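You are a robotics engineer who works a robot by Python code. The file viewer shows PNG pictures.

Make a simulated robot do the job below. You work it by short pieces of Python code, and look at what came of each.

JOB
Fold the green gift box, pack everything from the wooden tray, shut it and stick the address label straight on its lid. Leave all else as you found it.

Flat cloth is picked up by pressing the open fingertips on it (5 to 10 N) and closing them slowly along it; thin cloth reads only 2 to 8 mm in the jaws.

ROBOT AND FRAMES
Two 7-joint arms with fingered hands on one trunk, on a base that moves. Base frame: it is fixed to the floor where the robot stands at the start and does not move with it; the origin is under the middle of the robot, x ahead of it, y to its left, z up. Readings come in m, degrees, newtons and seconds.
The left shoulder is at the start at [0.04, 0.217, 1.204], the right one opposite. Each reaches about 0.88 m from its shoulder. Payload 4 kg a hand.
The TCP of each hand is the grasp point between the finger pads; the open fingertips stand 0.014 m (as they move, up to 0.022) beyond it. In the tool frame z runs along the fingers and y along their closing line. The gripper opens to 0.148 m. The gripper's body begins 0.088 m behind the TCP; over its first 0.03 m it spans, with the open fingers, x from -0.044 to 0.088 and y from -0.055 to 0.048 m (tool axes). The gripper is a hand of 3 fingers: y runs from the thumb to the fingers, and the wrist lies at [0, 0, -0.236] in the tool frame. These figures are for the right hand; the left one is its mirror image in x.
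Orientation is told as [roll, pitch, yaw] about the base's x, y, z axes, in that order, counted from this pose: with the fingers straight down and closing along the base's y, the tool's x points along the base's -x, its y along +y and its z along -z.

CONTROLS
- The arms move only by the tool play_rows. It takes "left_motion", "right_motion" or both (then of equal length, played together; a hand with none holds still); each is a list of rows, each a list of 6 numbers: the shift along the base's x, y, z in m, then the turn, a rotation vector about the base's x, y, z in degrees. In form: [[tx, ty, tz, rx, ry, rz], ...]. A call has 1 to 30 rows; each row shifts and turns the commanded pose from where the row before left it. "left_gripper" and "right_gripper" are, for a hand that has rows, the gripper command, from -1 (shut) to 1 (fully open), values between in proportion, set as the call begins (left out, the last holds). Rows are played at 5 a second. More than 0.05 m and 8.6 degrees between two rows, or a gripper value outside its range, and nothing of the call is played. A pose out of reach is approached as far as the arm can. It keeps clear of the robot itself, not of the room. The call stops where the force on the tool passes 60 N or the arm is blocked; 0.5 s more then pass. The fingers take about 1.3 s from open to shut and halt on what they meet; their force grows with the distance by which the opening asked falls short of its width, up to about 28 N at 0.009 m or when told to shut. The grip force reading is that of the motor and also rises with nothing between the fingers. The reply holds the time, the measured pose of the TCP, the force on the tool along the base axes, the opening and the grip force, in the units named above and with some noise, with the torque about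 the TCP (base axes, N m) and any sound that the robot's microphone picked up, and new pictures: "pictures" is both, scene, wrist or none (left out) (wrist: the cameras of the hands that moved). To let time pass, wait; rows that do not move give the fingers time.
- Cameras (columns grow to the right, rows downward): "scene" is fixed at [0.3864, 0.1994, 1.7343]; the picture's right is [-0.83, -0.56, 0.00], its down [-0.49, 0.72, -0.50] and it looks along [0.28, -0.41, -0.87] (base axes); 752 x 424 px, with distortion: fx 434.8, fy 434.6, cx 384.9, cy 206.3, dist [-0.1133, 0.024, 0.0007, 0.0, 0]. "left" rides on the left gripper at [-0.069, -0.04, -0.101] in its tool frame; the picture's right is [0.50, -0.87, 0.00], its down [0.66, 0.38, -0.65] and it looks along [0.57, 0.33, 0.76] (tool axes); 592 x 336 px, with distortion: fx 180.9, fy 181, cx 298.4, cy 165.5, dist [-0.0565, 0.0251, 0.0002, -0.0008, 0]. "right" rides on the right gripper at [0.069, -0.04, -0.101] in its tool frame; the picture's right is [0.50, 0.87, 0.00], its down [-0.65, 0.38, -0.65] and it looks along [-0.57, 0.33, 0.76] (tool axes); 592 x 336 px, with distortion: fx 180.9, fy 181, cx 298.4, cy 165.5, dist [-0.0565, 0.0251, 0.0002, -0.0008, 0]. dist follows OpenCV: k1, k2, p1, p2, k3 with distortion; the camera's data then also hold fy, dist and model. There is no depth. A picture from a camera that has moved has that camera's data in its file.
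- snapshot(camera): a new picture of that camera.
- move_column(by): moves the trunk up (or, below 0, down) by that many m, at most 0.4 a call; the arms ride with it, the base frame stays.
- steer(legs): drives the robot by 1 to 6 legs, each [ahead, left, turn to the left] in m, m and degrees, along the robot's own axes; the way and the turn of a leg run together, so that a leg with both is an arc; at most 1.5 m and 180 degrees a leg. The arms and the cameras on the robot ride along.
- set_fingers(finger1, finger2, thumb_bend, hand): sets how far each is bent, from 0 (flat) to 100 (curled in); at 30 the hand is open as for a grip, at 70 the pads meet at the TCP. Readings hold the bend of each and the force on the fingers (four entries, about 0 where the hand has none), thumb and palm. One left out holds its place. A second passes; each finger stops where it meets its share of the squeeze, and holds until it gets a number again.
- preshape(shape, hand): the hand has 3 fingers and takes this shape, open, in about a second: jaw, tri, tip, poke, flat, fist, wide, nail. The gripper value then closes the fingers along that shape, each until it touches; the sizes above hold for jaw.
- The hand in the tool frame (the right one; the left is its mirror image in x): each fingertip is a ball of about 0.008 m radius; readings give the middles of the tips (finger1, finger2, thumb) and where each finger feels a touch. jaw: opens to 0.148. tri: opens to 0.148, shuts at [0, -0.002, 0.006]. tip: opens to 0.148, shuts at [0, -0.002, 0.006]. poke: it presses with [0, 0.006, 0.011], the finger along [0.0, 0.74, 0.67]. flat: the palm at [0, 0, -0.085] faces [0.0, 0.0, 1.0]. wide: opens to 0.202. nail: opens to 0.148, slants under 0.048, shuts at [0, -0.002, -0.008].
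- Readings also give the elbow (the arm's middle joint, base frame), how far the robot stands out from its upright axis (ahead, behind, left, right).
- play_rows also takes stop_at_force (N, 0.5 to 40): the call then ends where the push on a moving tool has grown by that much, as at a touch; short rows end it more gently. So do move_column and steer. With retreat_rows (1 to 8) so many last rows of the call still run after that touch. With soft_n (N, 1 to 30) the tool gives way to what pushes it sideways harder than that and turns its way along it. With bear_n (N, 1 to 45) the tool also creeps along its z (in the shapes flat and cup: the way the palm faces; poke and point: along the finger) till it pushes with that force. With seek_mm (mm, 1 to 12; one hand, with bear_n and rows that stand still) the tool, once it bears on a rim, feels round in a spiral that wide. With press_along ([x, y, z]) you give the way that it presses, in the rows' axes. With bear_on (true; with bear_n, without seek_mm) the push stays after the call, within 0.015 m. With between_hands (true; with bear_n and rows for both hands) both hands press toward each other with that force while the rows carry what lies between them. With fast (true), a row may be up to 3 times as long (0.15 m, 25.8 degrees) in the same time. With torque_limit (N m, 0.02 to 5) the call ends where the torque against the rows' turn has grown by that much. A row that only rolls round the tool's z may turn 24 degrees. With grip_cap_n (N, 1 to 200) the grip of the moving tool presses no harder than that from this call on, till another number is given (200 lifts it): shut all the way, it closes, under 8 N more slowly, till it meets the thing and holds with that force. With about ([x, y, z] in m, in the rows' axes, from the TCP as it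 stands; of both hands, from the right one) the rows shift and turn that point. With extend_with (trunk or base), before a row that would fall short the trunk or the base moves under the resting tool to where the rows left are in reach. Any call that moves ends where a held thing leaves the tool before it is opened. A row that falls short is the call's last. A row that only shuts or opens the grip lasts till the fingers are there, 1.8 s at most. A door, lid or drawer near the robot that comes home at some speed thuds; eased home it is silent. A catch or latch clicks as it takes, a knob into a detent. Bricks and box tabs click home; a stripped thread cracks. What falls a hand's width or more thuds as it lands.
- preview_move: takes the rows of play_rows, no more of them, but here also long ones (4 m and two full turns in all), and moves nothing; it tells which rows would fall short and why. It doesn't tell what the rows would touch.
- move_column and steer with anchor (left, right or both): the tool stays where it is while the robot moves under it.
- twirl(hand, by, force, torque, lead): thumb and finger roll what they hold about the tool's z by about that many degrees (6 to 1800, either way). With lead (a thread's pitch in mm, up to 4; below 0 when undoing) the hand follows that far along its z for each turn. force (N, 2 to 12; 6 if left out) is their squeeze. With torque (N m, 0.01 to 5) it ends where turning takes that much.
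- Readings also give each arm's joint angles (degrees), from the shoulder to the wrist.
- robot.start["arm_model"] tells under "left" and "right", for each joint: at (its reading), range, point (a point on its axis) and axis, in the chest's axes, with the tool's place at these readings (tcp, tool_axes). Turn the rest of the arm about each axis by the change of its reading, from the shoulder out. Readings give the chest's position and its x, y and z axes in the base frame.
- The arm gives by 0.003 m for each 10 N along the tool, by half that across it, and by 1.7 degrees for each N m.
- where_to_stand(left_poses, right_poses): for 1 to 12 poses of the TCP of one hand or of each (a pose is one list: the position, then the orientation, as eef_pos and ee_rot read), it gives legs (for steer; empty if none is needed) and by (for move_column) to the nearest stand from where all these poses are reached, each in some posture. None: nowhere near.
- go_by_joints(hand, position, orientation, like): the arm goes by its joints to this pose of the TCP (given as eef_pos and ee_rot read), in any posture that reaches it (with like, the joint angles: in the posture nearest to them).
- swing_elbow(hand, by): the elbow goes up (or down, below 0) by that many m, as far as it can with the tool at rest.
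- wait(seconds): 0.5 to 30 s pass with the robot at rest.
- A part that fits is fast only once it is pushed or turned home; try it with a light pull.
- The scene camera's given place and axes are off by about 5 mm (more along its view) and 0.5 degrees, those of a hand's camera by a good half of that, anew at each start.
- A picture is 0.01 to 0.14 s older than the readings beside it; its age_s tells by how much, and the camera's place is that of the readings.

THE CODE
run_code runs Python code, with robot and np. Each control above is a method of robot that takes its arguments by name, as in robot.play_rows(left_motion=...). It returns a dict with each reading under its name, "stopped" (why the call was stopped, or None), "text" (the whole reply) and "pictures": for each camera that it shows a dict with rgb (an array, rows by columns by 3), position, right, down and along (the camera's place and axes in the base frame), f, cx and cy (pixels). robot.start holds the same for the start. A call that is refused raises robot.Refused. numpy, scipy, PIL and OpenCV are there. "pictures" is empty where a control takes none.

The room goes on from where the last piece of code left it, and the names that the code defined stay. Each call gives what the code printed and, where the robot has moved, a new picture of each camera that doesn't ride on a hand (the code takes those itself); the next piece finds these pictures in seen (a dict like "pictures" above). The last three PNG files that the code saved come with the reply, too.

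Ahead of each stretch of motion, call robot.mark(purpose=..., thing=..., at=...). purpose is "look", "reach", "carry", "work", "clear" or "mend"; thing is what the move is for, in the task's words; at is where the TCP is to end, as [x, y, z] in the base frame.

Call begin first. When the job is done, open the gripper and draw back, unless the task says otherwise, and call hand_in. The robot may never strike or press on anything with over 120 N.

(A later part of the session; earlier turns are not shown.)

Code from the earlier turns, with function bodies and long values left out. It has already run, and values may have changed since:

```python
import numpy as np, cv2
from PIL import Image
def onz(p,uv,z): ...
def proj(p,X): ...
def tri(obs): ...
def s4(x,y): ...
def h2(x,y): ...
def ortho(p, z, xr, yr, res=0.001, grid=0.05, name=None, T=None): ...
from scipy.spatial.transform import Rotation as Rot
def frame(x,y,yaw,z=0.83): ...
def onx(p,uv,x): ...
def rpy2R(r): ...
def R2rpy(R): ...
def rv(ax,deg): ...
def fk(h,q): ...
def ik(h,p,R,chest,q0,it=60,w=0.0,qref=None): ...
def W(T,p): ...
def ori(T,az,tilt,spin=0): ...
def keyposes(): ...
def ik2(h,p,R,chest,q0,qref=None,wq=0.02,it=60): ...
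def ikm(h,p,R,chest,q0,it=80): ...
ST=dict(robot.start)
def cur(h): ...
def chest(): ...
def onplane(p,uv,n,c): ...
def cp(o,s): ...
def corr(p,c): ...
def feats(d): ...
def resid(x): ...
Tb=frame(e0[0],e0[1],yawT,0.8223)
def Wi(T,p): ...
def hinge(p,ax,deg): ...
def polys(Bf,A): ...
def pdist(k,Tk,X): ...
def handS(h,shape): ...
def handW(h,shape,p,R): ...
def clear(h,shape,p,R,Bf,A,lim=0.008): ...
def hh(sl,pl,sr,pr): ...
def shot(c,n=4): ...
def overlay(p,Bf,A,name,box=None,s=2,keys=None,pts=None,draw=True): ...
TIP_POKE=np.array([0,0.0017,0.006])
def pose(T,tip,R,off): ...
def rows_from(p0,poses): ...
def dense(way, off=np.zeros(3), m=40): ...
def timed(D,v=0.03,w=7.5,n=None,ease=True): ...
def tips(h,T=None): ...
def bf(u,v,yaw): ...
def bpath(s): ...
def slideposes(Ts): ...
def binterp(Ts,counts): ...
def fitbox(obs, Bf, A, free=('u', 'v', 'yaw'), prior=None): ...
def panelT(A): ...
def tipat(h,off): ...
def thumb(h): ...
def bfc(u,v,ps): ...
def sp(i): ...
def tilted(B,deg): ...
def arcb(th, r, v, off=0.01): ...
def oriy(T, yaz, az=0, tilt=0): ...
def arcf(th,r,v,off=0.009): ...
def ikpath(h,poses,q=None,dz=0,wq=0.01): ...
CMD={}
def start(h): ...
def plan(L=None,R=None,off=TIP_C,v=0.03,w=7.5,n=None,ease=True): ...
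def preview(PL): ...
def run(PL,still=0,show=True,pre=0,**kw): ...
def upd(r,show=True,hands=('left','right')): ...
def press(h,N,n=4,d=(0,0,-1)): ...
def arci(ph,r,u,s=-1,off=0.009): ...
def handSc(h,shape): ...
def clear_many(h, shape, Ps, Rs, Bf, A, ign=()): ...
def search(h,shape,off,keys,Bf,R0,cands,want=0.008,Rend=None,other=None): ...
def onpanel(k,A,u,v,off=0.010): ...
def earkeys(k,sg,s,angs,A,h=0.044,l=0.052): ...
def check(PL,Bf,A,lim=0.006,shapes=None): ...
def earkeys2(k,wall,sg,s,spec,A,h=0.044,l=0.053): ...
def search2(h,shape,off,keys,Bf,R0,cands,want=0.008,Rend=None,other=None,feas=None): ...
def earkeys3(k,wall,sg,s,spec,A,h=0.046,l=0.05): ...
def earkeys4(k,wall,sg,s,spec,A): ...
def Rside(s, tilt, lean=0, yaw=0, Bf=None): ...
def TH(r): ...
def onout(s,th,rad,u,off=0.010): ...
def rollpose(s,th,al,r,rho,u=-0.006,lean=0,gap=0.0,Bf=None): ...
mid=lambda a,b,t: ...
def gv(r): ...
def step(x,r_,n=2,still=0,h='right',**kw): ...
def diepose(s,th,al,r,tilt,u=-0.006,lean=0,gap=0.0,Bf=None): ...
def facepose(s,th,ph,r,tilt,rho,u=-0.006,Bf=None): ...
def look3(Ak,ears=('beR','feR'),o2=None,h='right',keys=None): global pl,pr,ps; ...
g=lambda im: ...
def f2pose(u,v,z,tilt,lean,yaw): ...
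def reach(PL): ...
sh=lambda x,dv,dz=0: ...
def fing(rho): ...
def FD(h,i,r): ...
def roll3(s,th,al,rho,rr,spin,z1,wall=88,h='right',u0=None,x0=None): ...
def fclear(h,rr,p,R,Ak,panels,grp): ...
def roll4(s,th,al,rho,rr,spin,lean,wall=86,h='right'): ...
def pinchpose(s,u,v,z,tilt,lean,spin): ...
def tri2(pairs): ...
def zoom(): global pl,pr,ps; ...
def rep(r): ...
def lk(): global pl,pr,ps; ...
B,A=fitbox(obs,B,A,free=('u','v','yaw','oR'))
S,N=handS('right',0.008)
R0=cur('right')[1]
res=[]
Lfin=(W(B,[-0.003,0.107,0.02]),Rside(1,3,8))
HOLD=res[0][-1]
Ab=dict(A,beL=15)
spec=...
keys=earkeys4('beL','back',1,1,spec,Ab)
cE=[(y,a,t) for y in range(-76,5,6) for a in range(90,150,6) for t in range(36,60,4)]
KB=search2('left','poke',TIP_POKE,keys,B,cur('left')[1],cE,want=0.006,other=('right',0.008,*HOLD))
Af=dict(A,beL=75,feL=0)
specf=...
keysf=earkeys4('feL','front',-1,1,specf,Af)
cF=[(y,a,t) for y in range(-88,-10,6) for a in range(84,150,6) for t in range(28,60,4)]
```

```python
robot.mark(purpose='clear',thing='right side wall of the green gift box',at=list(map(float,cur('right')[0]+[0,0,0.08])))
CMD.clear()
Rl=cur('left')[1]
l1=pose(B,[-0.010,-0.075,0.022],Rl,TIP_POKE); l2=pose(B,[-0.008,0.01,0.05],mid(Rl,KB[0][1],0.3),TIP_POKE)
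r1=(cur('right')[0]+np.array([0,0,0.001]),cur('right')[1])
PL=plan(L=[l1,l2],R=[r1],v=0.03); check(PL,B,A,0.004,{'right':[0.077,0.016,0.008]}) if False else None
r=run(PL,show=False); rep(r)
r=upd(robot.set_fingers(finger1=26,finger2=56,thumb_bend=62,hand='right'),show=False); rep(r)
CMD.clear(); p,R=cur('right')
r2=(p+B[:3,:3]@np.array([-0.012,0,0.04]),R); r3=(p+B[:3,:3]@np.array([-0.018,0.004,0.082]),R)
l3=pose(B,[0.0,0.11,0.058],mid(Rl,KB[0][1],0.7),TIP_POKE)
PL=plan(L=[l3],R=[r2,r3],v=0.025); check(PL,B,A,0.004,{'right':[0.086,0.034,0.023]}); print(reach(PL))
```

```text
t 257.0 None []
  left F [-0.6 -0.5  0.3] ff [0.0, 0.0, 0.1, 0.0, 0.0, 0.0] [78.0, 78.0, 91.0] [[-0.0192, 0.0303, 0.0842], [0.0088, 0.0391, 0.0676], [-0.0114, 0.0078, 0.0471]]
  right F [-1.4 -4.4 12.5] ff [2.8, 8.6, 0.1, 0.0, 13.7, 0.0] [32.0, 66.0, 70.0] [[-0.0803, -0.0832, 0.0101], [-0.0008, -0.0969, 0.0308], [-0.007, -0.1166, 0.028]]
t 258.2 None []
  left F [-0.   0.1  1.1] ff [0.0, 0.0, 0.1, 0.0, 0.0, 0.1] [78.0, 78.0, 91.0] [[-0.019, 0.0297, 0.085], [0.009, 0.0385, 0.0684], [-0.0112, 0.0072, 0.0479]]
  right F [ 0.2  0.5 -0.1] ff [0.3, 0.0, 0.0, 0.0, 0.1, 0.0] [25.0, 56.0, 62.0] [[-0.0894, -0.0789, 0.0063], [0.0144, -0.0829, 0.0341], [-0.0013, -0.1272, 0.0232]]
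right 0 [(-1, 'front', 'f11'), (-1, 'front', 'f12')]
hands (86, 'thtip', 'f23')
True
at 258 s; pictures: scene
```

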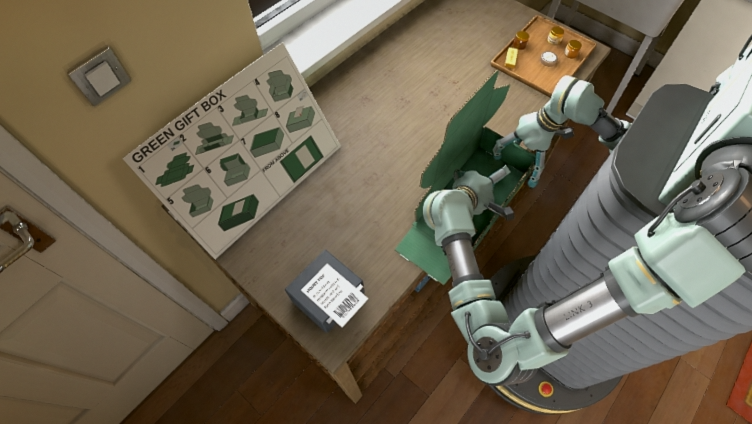

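```python
robot.mark(purpose='reach',thing='floor of the green gift box (to hold it) and its left back ear',at=list(map(float,HOLD[0])))
r=run(PL,show=False); rep(r)
h1=(W(B,[-0.005,-0.03,0.115]),mid(cur('right')[1],HOLD[1],0.6))
l4=pose(B,[0.03,0.20,0.045],KB[0][1],TIP_POKE)
PL=plan(L=[l4],R=[h1],v=0.018,n=6); check(PL,B,A,0.006,{'right':[0.086,0.034,0.023]})
r=run(PL,show=False,right_gripper=-1); rep(r); print(r['right_shape'],r['right_finger_gap'])
ps=shot('scene',10); pl=shot('left',4); pr=shot('right',4)
Image.fromarray(g(overlay(ps,B,A,None,box=(385,55,555,300),s=4.5))).save('s.png')
Image.fromarray(g(overlay(pl,B,A,None,s=2,keys=['beL','feL','oL','base']))).save('l.png'); Image.fromarray(g(overlay(pr,B,A,None,s=2,keys=['base','front','iR']))).save('r.png')
```

```text
t 261.3 None []
  left F [-0.1  0.3 -0.1] ff [0.0, 0.1, 0.1, 0.0, 0.0, 0.1] [78.0, 78.0, 91.0] [[-0.0086, 0.1369, 0.0936], [0.0213, 0.1437, 0.0796], [0.0009, 0.1137, 0.0574]]
  right F [-0.1  1.   0. ] ff [0.1, 0.0, 0.1, 0.1, 0.0, 0.0] [26.0, 56.0, 62.0] [[-0.1048, -0.077, 0.0868], [-0.0028, -0.0791, 0.1157], [-0.0186, -0.1234, 0.1046]]
hands (186, 'thtip', 'f2tip')
t 263.4 None []
  left F [ 0.9  1.1 -0.3] ff [0.1, 0.0, 0.0, 0.0, 0.0, 0.0] [78.0, 78.0, 91.0] [[0.0199, 0.2234, 0.0765], [0.0509, 0.2287, 0.0642], [0.0304, 0.1997, 0.0409]]
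  right F [ 0.3  0.  -0.5] ff [0.0, 0.0, 0.0, 0.0, 0.0, 0.0] [46.0, 69.0, 70.0] [[-0.056, -0.0169, 0.0945], [0.0002, -0.0225, 0.1095], [-0.0032, -0.0337, 0.1074]]
jaw 0.0162
at 265 s; pictures: scene, s.png, l.png, r.png
```

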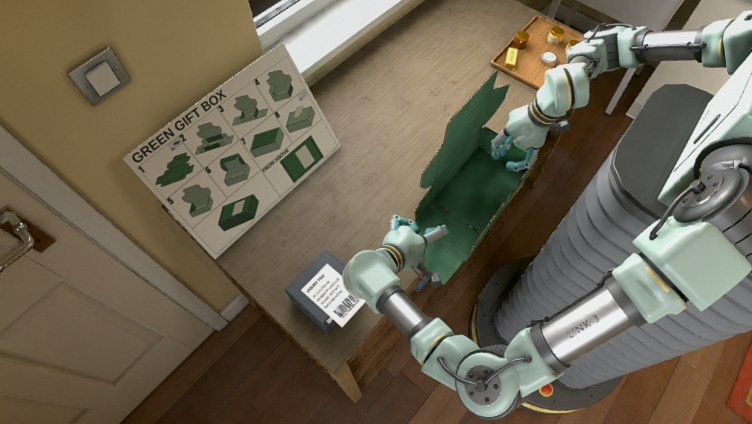

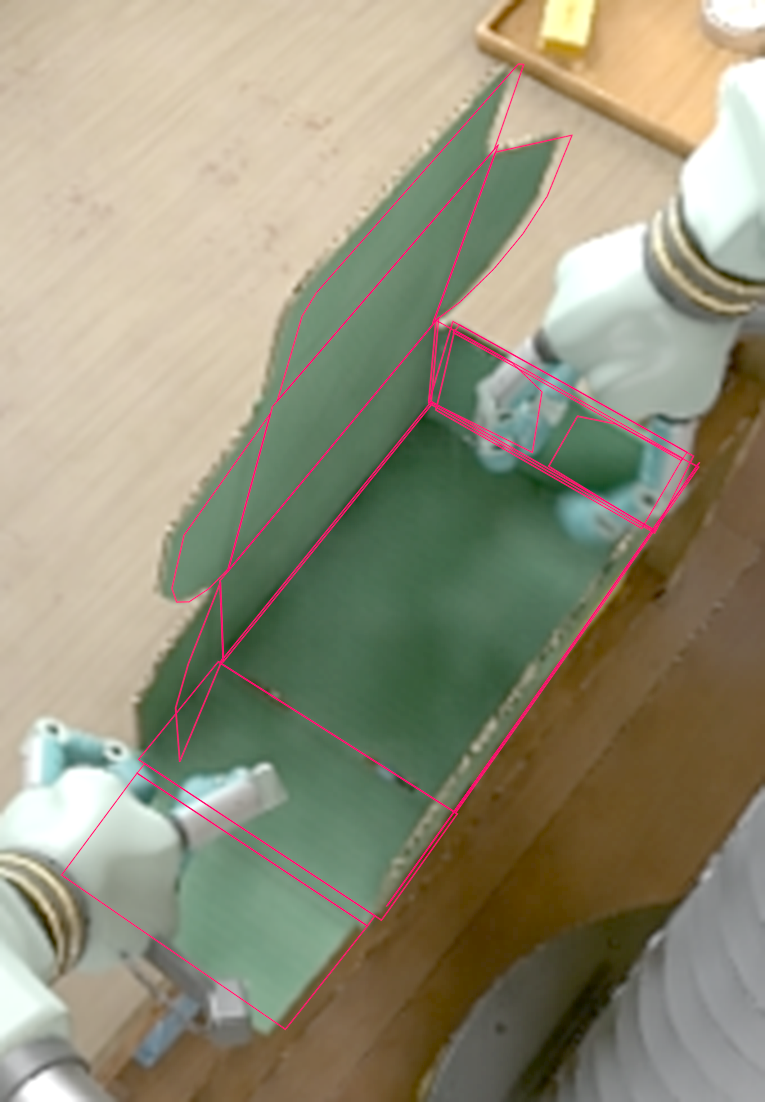

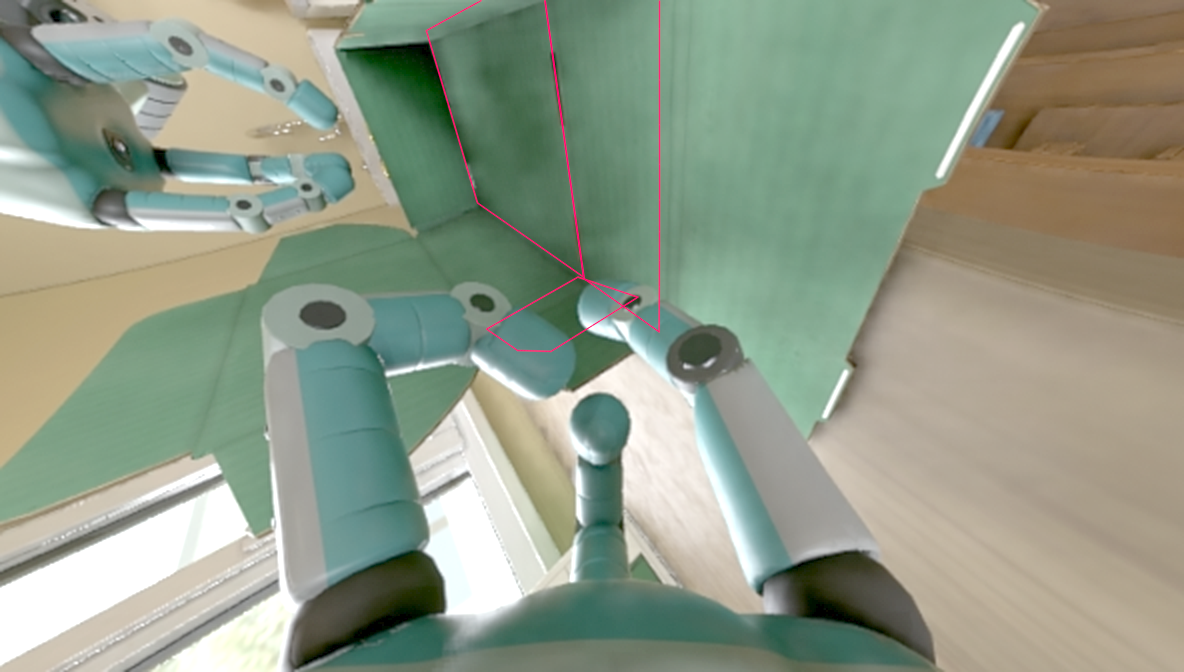

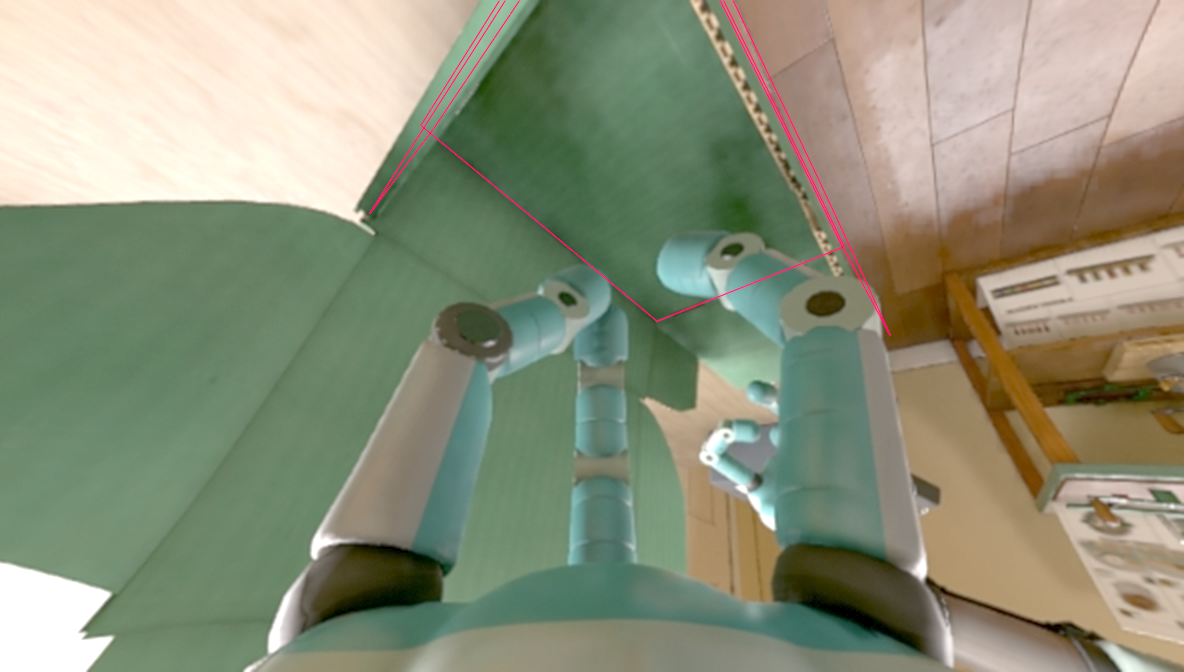

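```python
print(ST['right_joint angles'],Wi(Tb,ST['right_elbow']),ST['left_joint angles'])
s45=cp((385,55),4.5)
obs=[(pr,h2(657,321),'base',(0.073,0.1087)),(pl,h2(584,277),'base',(0.073,0.1087)),(pl,h2(478,204),'base',(0.073,-0.104)),(pr,h2(436,137),'base',(0.073,-0.104)),
     (pl,h2(1046,6),'iL',(-0.068,0.2618)),(pl,h2(809,436),'iL',(0.068,0.2618)),
     (pr,h2(697,407),'beL',(0.129,0.1778)),(pr,h2(698,357),'beL',(0.078,0.1778)),(ps,s45(134,700),'beL',(0.129,0.1778)),
     (pr,h2(375,233),'back',(0.147,-0.103)),(pl,h2(416,234),'back',(0.147,-0.103)),(pr,h2(641,398),'back',(0.147,0.105)),
     (pr,h2(720,50),'front',(-0.147,-0.1),(-0.147,0.1)),(pl,h2(338,47),'front',(-0.147,-0.1087)),(ps,s45(600,590),'front',(-0.147,-0.1),(-0.147,0.1)),
     (pr,h2(112,592),'lid',(0.291,-0.1018)),(pl,h2(262,281),'lid',(0.291,-0.1018)),(ps,s45(489,148),'lid',(0.291,-0.1018)),(ps,s45(558,138),'wR',(0.262,-0.165))]
B,A=fitbox(obs,B,A,free=('u','v','yaw','back','front','beL','lid','wR'))
Image.fromarray(g(overlay(ps,B,A,None,box=(385,55,555,300),s=4.5))).save('s.png')
Image.fromarray(g(overlay(ps,B,A,None,box=(270,235,440,345),s=7,draw=False))).save('d.png')
```

```text
[51.7, 12.6, -76.5, 119.6, 88.6, -130.8, 28.7] [-0.04105218 -0.22919809  0.26227653] [19.0, 50.0, -31.0, 78.6, 137.7, -89.3, -42.7]
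{'u': (0.0242, 0.0006), 'v': (0.108, 0.0004), 'yaw': (0.1, 0.2), 'back': (82.8, 0.8), 'front': (91.0, 0.8), 'beL': (11.4, 1.0), 'lid': (6.4, 1.2), 'wR': (14.9, 1.9)} res [-2.4 -5.  -5.8  4.6  1.7 -0.3  0.7  2.1  7.2  9.1 -7.4 -4.6 -1.1 -2.2
 -1.7  0.4  2.2 -1.7  2.4  0.5  1.  -1.8 -0.1 -4.9 -0.5  0.7 -4.4 -3.9
 -5.5 -2.8 -5.5 -3.  -2.8  0.2 -0.4 -1.9]
at 265 s; pictures: s.png, d.png
```

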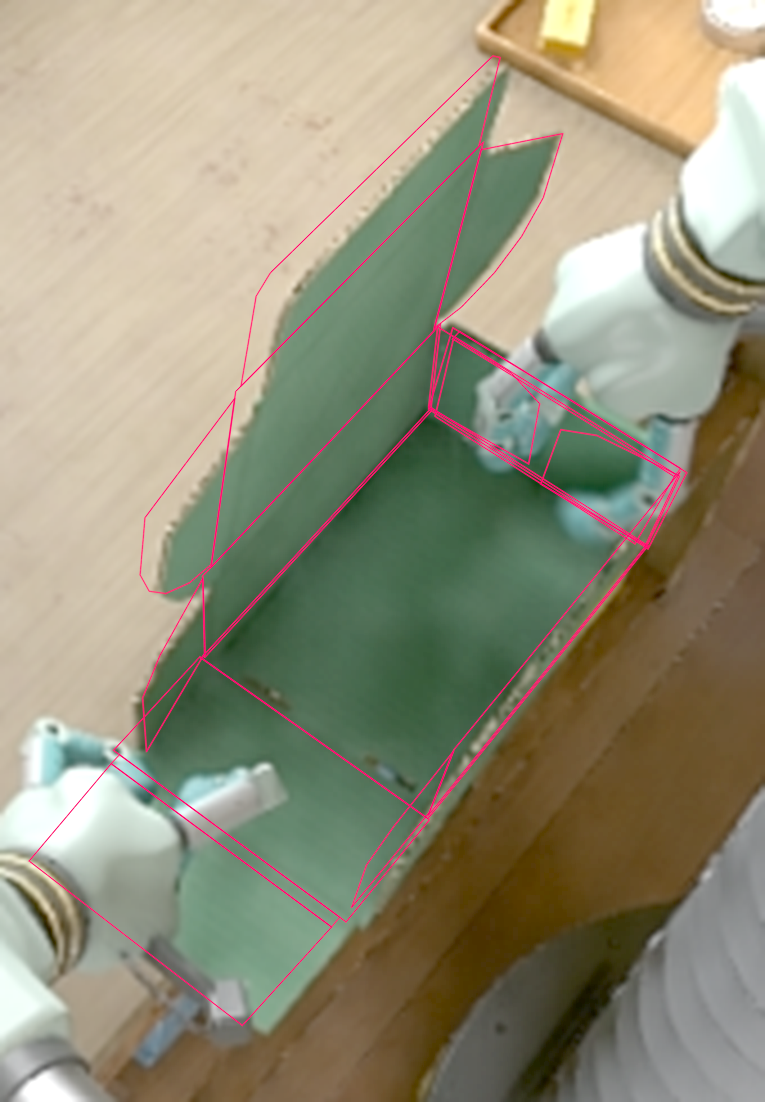

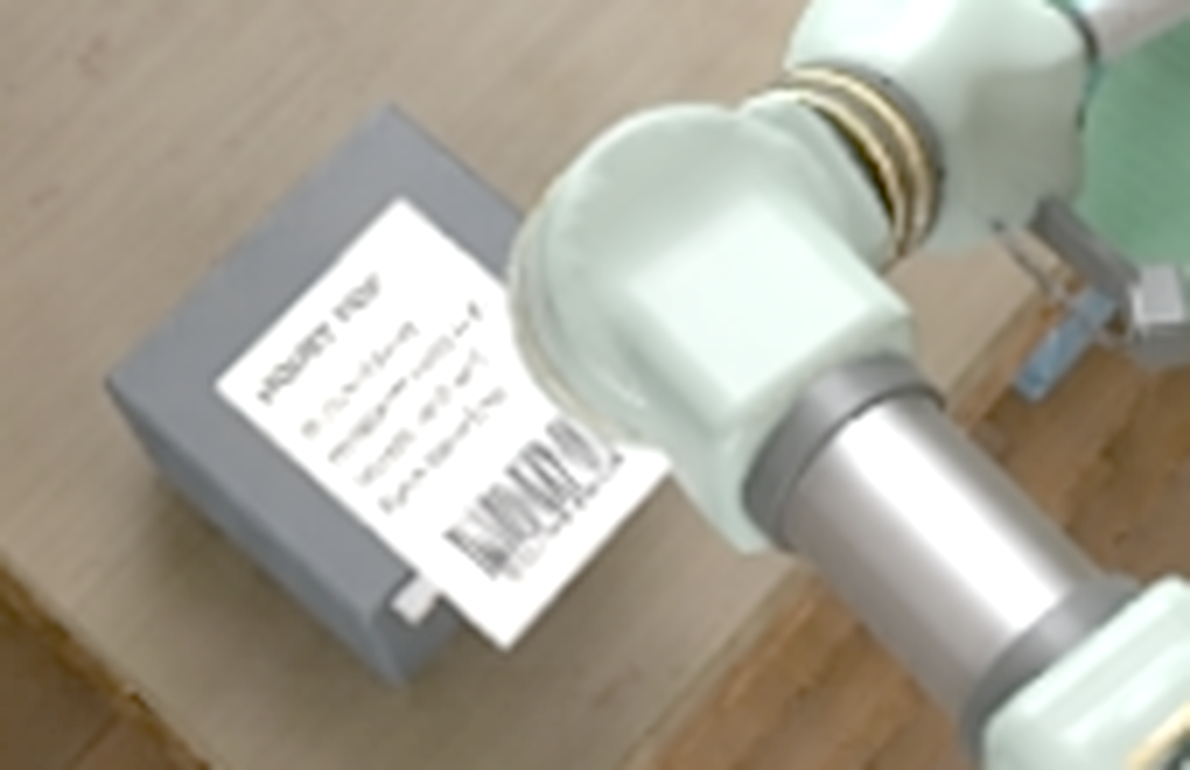

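```python
obs2=[o for o in obs if o[2]!='iL']+[(pl,h2(880,290),'iL',(-0.068,0.2618),(0.068,0.2618)),(ps,s45(268,1036),'iL',(-0.068,0.2618)),(ps,s45(389,774),'base',(-0.039,0.1055)),(ps,s45(266,692),'base',(0.039,0.1055))]
B,A=fitbox(obs2,B,A,free=('u','v','yaw','back','front','beL','lid','wR'))
Image.fromarray(g(overlay(ps,B,A,None,box=(385,55,555,300),s=4.5))).save('s.png')
Image.fromarray(g(overlay(pl,B,A,None,s=2,keys=['beL','feL','oL','iL','base']))).save('l.png'); Image.fromarray(g(overlay(pr,B,A,None,box=(250,120,450,260),s=5,keys=['base','front','beL','wL']))).save('r.png')
```

```text
{'u': (0.0213, 0.0006), 'v': (0.1054, 0.0004), 'yaw': (2.4, 0.2), 'back': (80.2, 0.8), 'front': (91.1, 0.8), 'beL': (3.8, 1.1), 'lid': (11.1, 1.2), 'wR': (17.0, 1.9)} res [-1.1 -0.  -1.   1.5  1.2  0.4 -0.2  1.8 -0.9 -2.4 -1.5  1.5  1.2 -0.6
  0.1 -0.  -0.1  0.8  0.4 -1.7 -0.5  0.1 -3.3 -2.6 -5.7 -1.8 -5.2 -3.3
 -2.1  0.6 -0.2 -1.1 -2.4  0.9 -0.8  1.5 -0.4  1.7  0.1]
at 265 s; pictures: s.png, l.png, r.png
```

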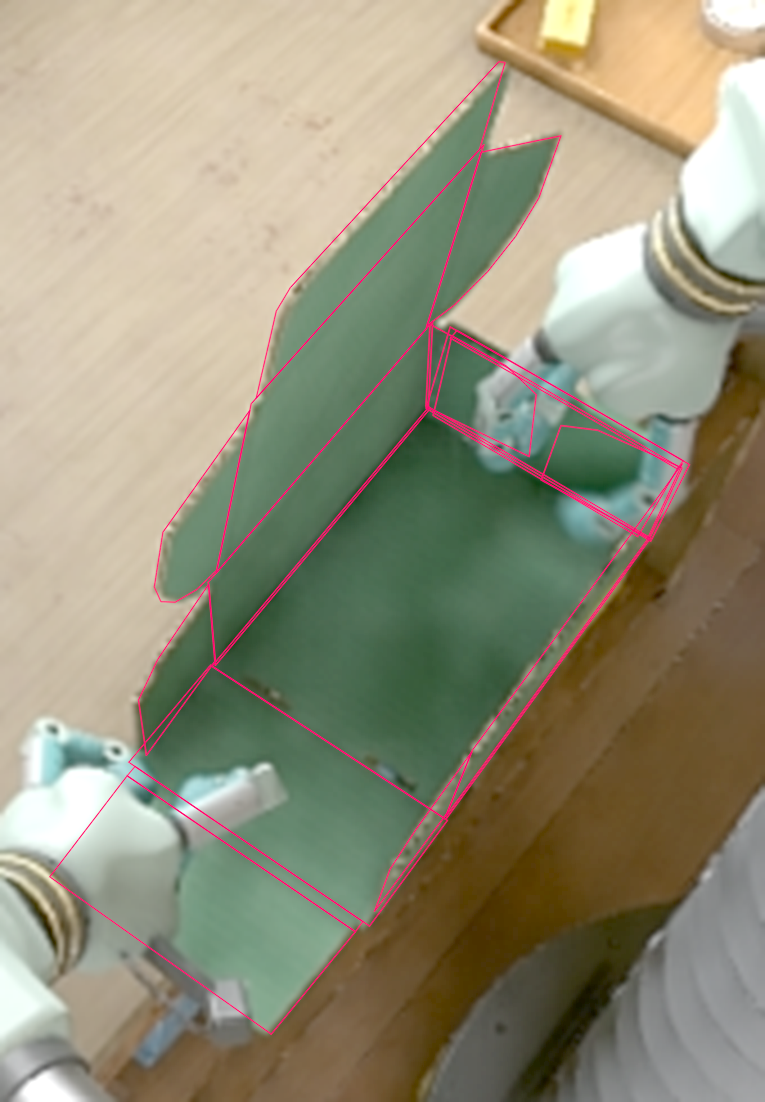

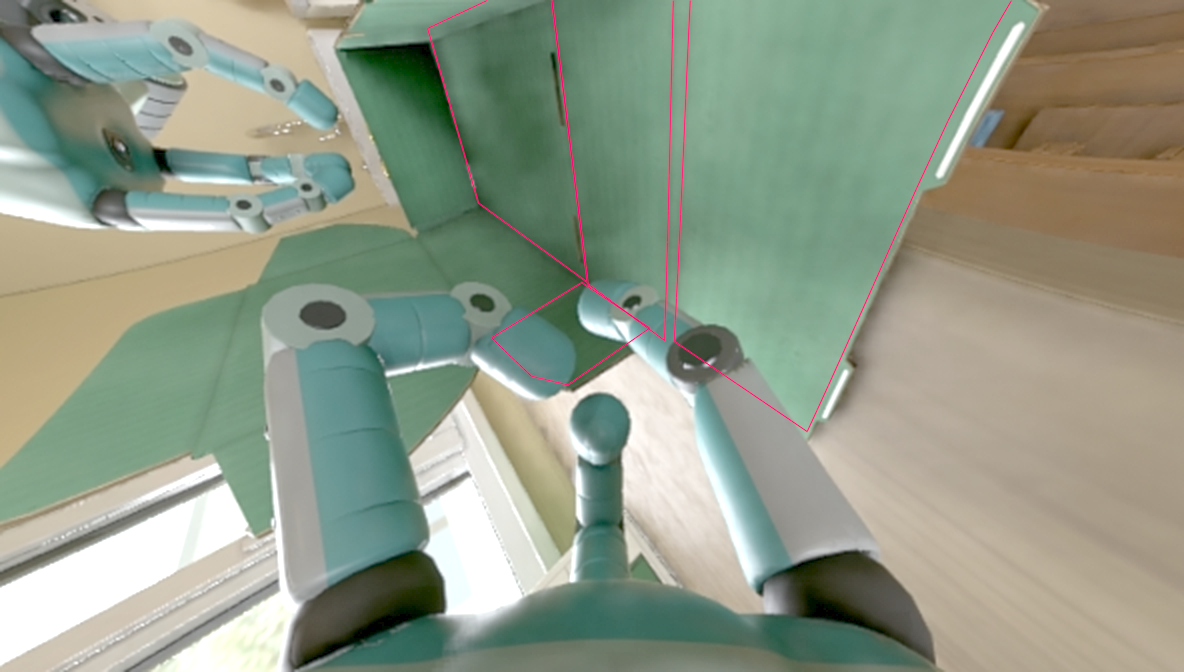

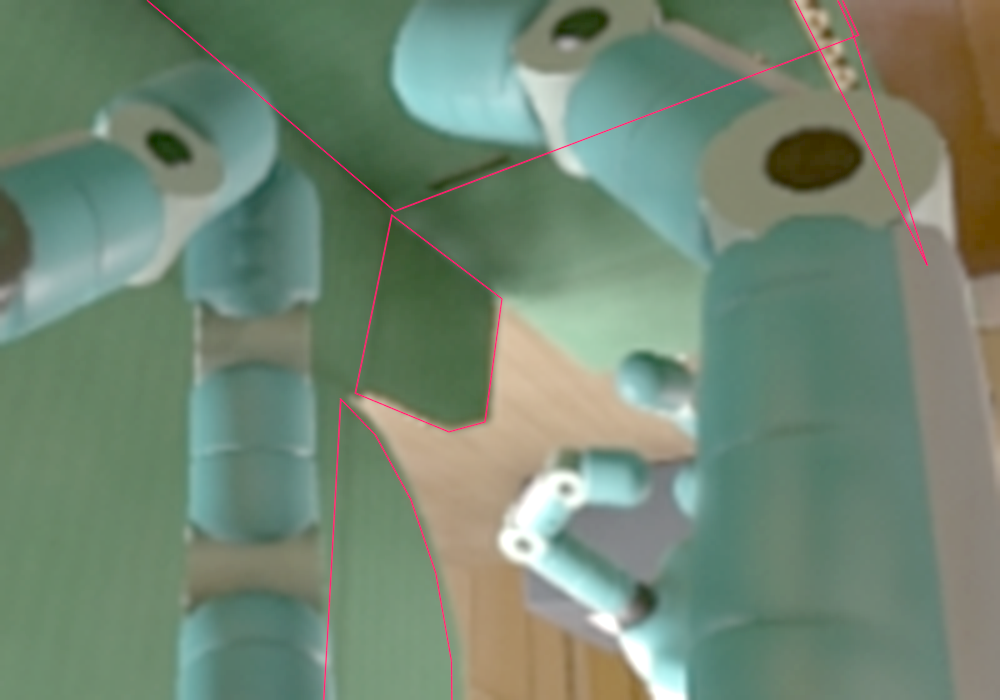

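```python
A.update(front=90,beL=4,feL=0)
Rh=oriy(B,110,-160,16); S,N=handS('right',0.008); j=N.index('f1tip'); HOLD=(W(B,[0.009,-0.012,0.008])-Rh@S[j,:3],Rh)
def dclear(h,shape,p,R):
    X,r_,N=handW(h,shape,p,R); Y=Wi(Tb,X); lo=np.array([0.03,0.49,-0.1]); hi=np.array([0.17,0.61,0.085])
    d=np.linalg.norm(np.maximum(0,np.maximum(lo-Y,Y-hi)),axis=1)-r_; return round(d.min()*1000),N[d.argmin()]
spec=[(-12,80,79,83,0.036,0.056),(8,82,79,86,0.036,0.055),(28,84,80,89,0.038,0.054),(52,86,80,91,0.042,0.053),(76,87,80,92,0.046,0.052),(100,86,80,92,0.048,0.052),(120,85,80,90,0.048,0.052),(137,84,80,90,0.048,0.052)]
keys=earkeys4('beL','back',1,1,spec,A)
cE=[(y,a,t) for y in range(-82,5,6) for a in range(84,150,6) for t in range(36,55,3)]
KB=search2('left','poke',TIP_POKE,keys,B,cur('left')[1],cE,want=0.006,other=('right',0.008,*HOLD))
t0=keys[0][0]; a1=pose(B,[0.075,0.200,0.036],KB[0][1],TIP_POKE); a2=pose(B,[t0[0]+0.002,0.188,t0[2]],KB[0][1],TIP_POKE)
PL=plan(L=[a1,a2,KB[0]],v=0.02); check(PL,B,A,0.007,{'right':0.008}); print([dclear('left','poke',*x) for x in [cur('left'),a1,a2,KB[0]]])
hp=(HOLD[0]+[0,0,0.006],HOLD[1]); PR=plan(R=[hp],v=0.02); check(PR,B,A,0.007,{'right':[0.03,0.008,0.008]}); print(reach(PR),reach({'left':PL['left']+KB[1:]}))
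```

```text
[0.1   0.162 0.031] (-82, 84, 54) 5
[0.08  0.165 0.034] (-82, 84, 54) 7
[0.061 0.161 0.039] (-82, 84, 54) 10
[0.041 0.149 0.043] (-70, 90, 54) 12
[0.028 0.13  0.047] (-58, 96, 54) 13
[0.024 0.108 0.051] (-46, 102, 54) 13
[0.029 0.09  0.051] (-34, 108, 54) 11
[0.037 0.077 0.051] (-22, 114, 54) 8
left 5 [(7, 'beL', 'f13')]
left 6 [(3, 'beL', 'f13')]
hands (200, 'f12', 'f22')
[(19, 'wrist'), (17, 'wrist'), (16, 'wrist'), (21, 'wrist')]
right 5 [(1, 'base', 'f1tip'), (3, 'table', 'f1tip'), (6, 'base', 'f13')]
hands (171, 'thtip', 'f22')
True True
at 265 s; pictures: scene
```

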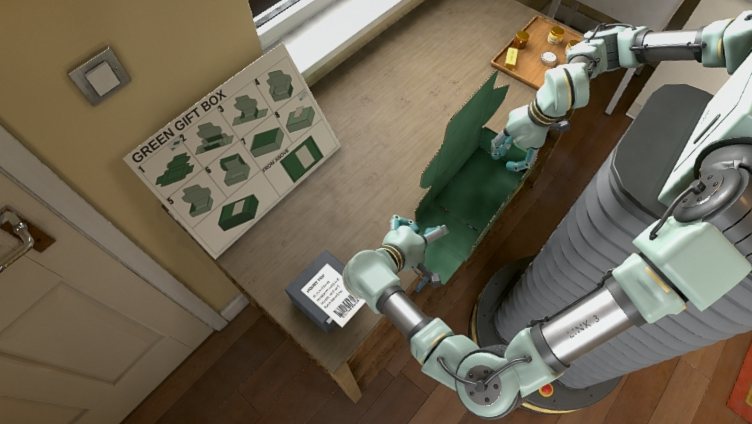

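```python
PL=plan(L=[a1,a2],R=[hp],v=0.018); r=run(PL,show=False,right_gripper=-1); rep(r)
if min(r['right_bend'])>64:
    robot.mark(purpose='work',thing='floor of the green gift box (hold it down)',at=list(map(float,HOLD[0])))
    r=press('right',20,6); rep(r)
look3(A,ears=('beL','feL'),h='left',keys=['beL','feL','base'])
```

```text
t 268.0 None []
  left F [-0.1 -0.6  0. ] ff [0.0, 0.0, 0.0, 0.0, 0.0, 0.0] [78.0, 78.0, 91.0] [[0.089, 0.2139, 0.0657], [0.1221, 0.2126, 0.0592], [0.1005, 0.1884, 0.0317]]
  right F [ 0.1  0.6 -0.4] ff [0.0, 0.1, 0.0, 0.1, 0.1, 0.1] [71.0, 70.0, 70.0] [[0.0124, -0.0133, 0.0159], [0.0215, -0.0095, 0.017], [0.0192, -0.0191, 0.0164]]
t 269.6 stopped: None
  right tbl [0.0375 0.0912 0.0148] F [-2.9, -4.0, 20.1] gap 0.0 ff [0.1, 0.0, 0.1, 0.1, 0.1, 0.0] q [  42    9  -76  101   65 -112    5]
  > left_mean force: [-0.06, -0.14, -0.25]
  > right_mean force: [-2.1, -2.02, 13.17]
t 269.6 None []
  left F [ 0.2 -0.3  0. ] ff [0.0, 0.0, 0.0, 0.0, 0.1, 0.0] [78.0, 78.0, 91.0] [[0.089, 0.2139, 0.0647], [0.1221, 0.2126, 0.0582], [0.1005, 0.1884, 0.0307]]
  right F [-2.6 -4.2 20.1] ff [0.1, 0.0, 0.1, 0.1, 0.1, 0.0] [71.0, 70.0, 70.0] [[0.0111, -0.0115, 0.0088], [0.0206, -0.008, 0.0094], [0.018, -0.0166, 0.0103]]
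crop (391, 127)
at 270 s; pictures: scene, s.png, r.png, l.png
```

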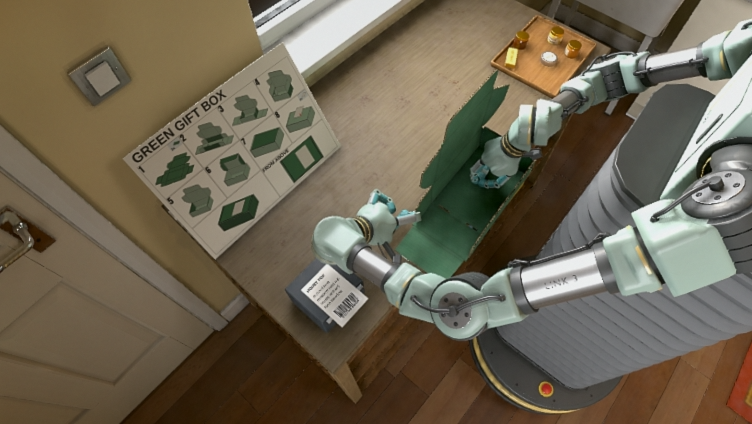

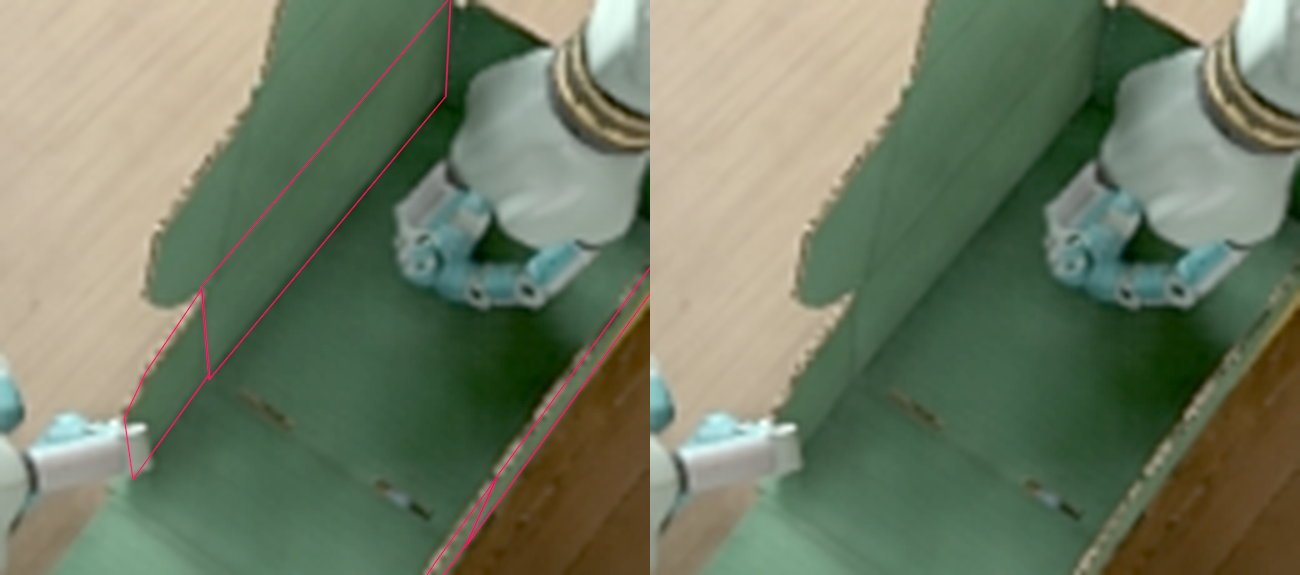

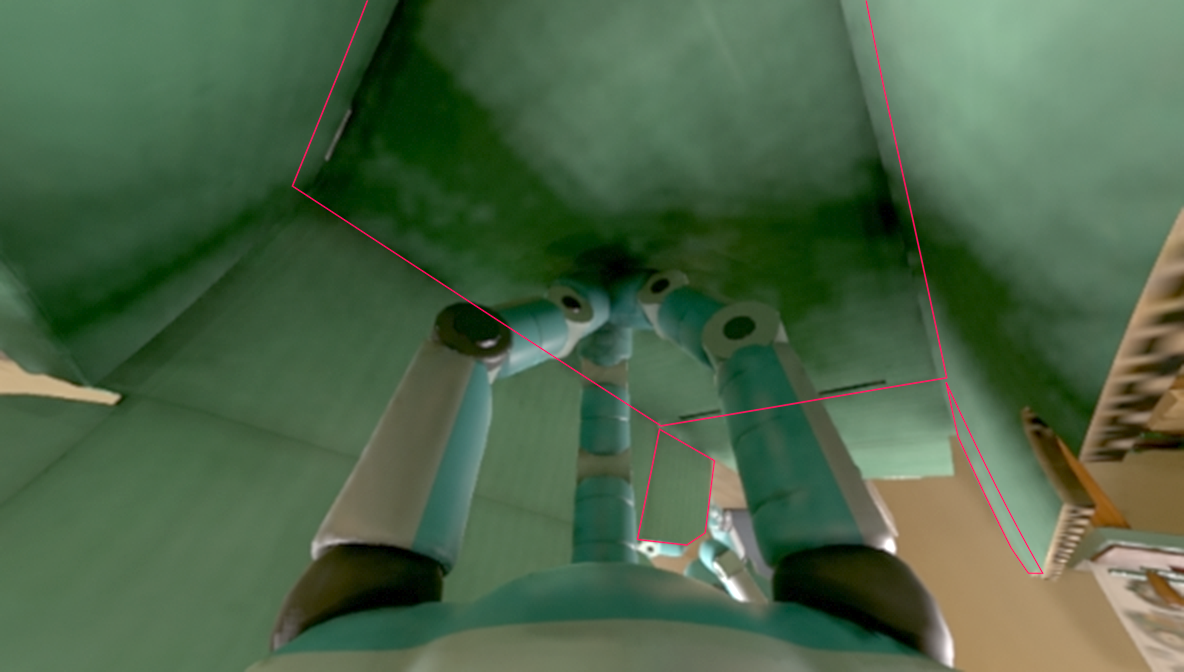

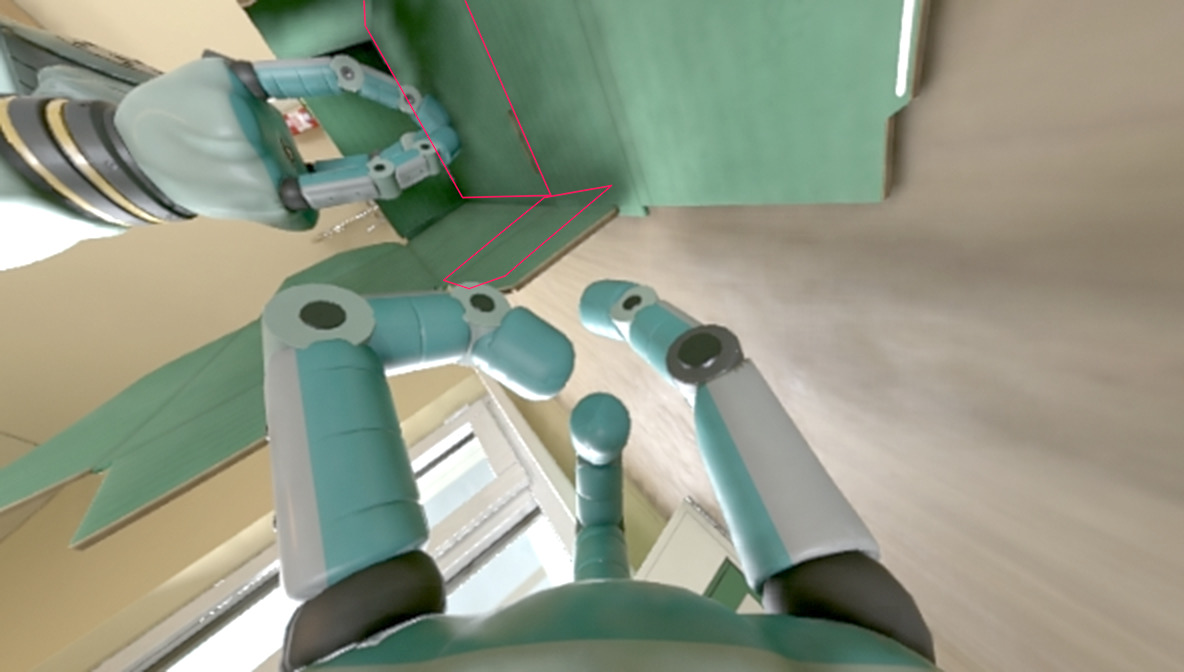

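```python
robot.mark(purpose='work',thing='left back ear of the green gift box',at=list(map(float,KB[-1][0])))
k0=pose(B,[0.099,0.164,0.032],KB[0][1],TIP_POKE)
PL=plan(L=[k0]+KB[1:5],v=0.011,w=6); r=run(PL,show=False); rep(r)
look3(dict(A,beL=76,back=87),ears=('beL','feL'),h='left',keys=['beL','back'])
```

```text
t 273.5 None []
  left F [-1.   0.9  0.6] ff [0.0, 0.0, 0.1, 0.1, 0.6, 0.0] [78.0, 78.0, 89.0] [[0.0148, 0.151, 0.0811], [0.0449, 0.1602, 0.069], [0.0277, 0.1299, 0.0446]]
  right F [-1.  -4.4 19.4] ff [0.0, 0.1, 0.0, 0.0, 0.0, 0.1] [71.0, 70.0, 70.0] [[0.0111, -0.0114, 0.0088], [0.0206, -0.0079, 0.0094], [0.018, -0.0165, 0.0103]]
crop (391, 127)
at 274 s; pictures: scene, s.png, r.png, l.png
```

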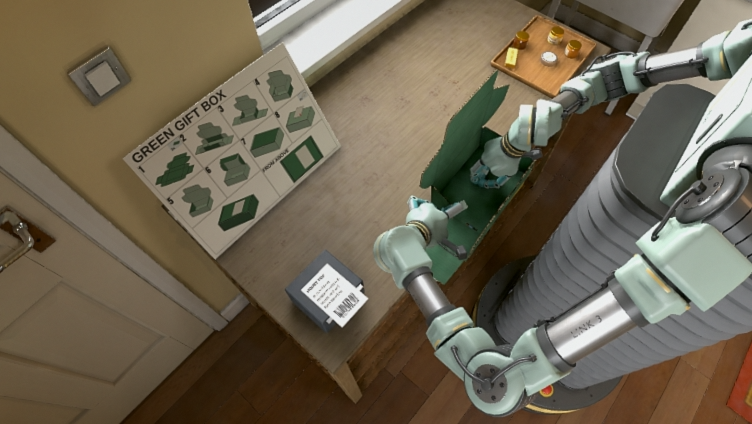

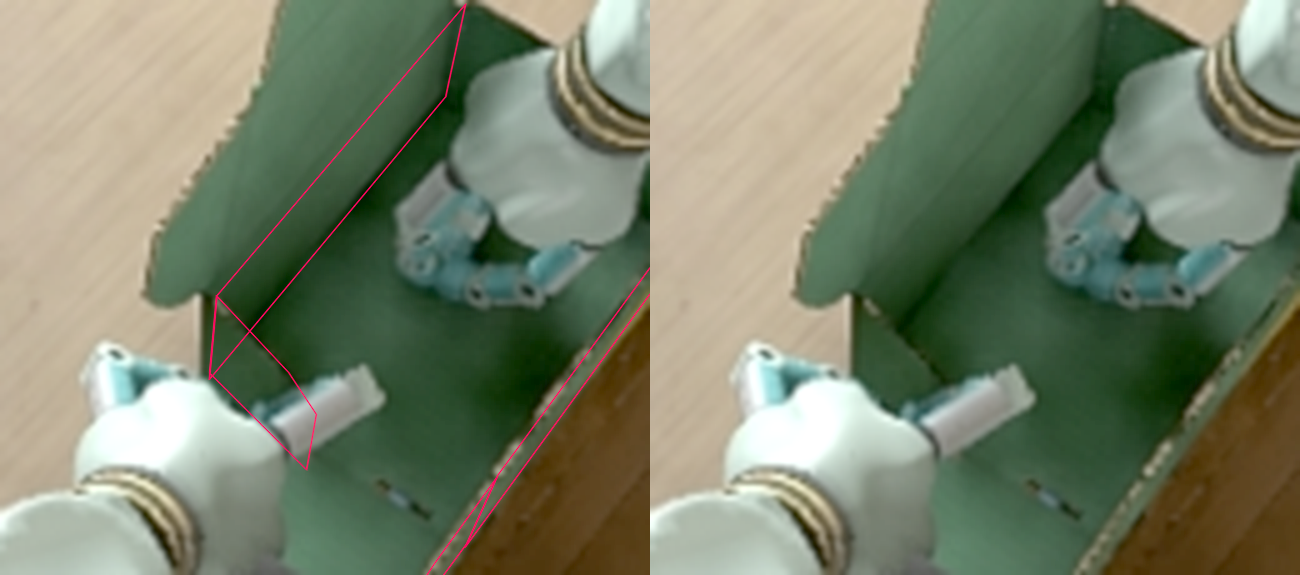

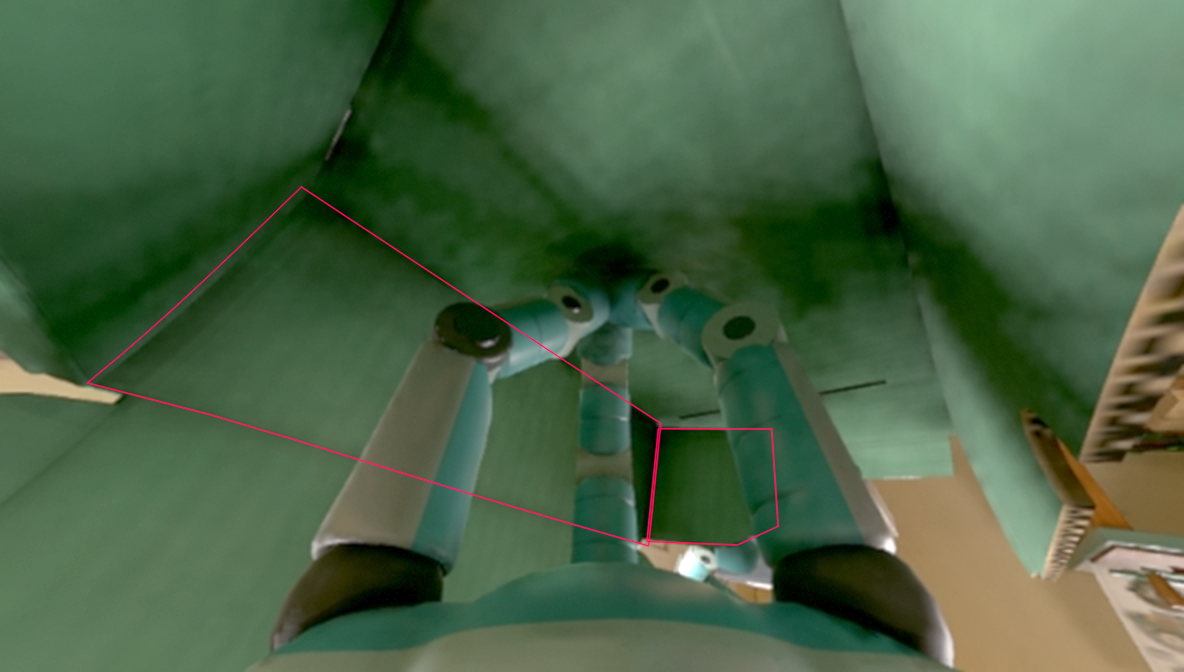

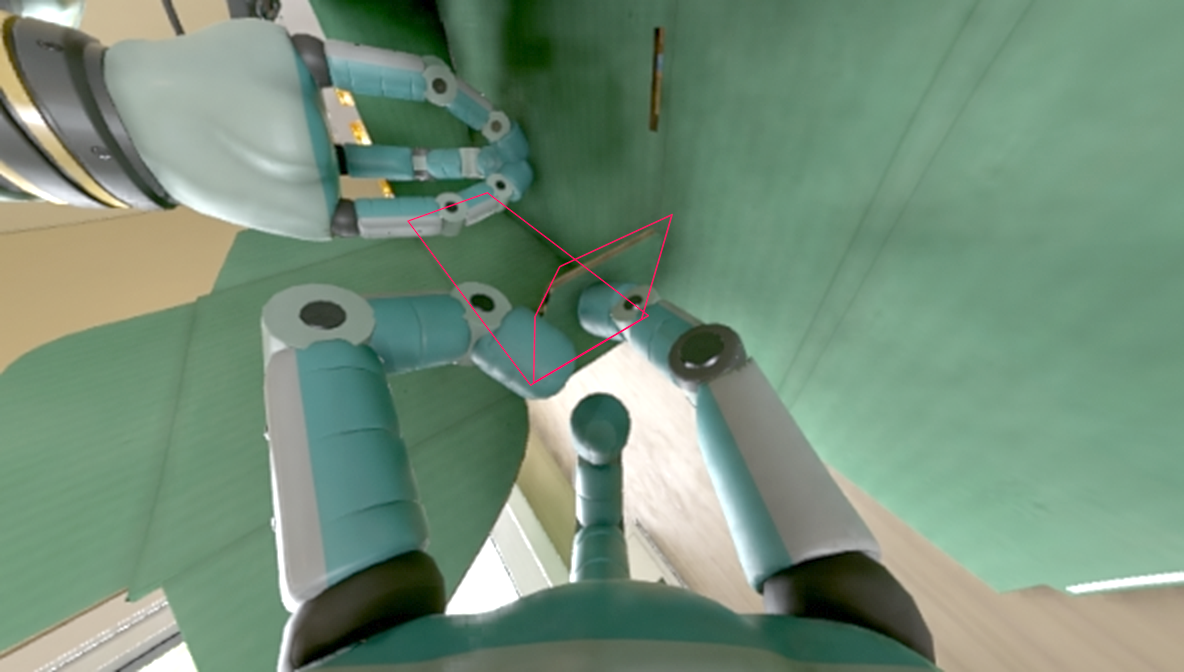

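```python
KB2=[pose(B,onpanel('beL',dict(A,back=81,beL=a),0.074+0.047,0.109+0.050),k[1],TIP_POKE) for a,k in zip((100,120,137),KB[5:])]
PL=plan(L=KB2,v=0.011,w=6); check(PL,B,dict(A,beL=137),0.004,{'right':0.008})
r=run(PL,show=False,still=8); rep(r)
look3(dict(A,beL=137,back=81),ears=('beL','feL'),h='left',keys=['beL','back'])
```

```text
left 5 [(4, 'beL', 'thtip')]
left 6 [(0, 'beL', 'thtip')]
hands (53, 'f12', 'palm')
t 276.7 None []
  left F [-0.4 -0.2 -0.9] ff [0.1, 0.0, 0.0, 0.0, 0.5, 0.0] [78.0, 78.0, 90.0] [[0.0262, 0.094, 0.0879], [0.0448, 0.1147, 0.0688], [0.0395, 0.0773, 0.0494]]
  right F [-2.1 -3.9 19.6] ff [0.0, 0.0, 0.0, 0.1, 0.0, 0.1] [71.0, 70.0, 70.0] [[0.0111, -0.0114, 0.0088], [0.0206, -0.0079, 0.0094], [0.018, -0.0165, 0.0103]]
crop (391, 127)
at 277 s; pictures: scene, s.png, r.png, l.png
```

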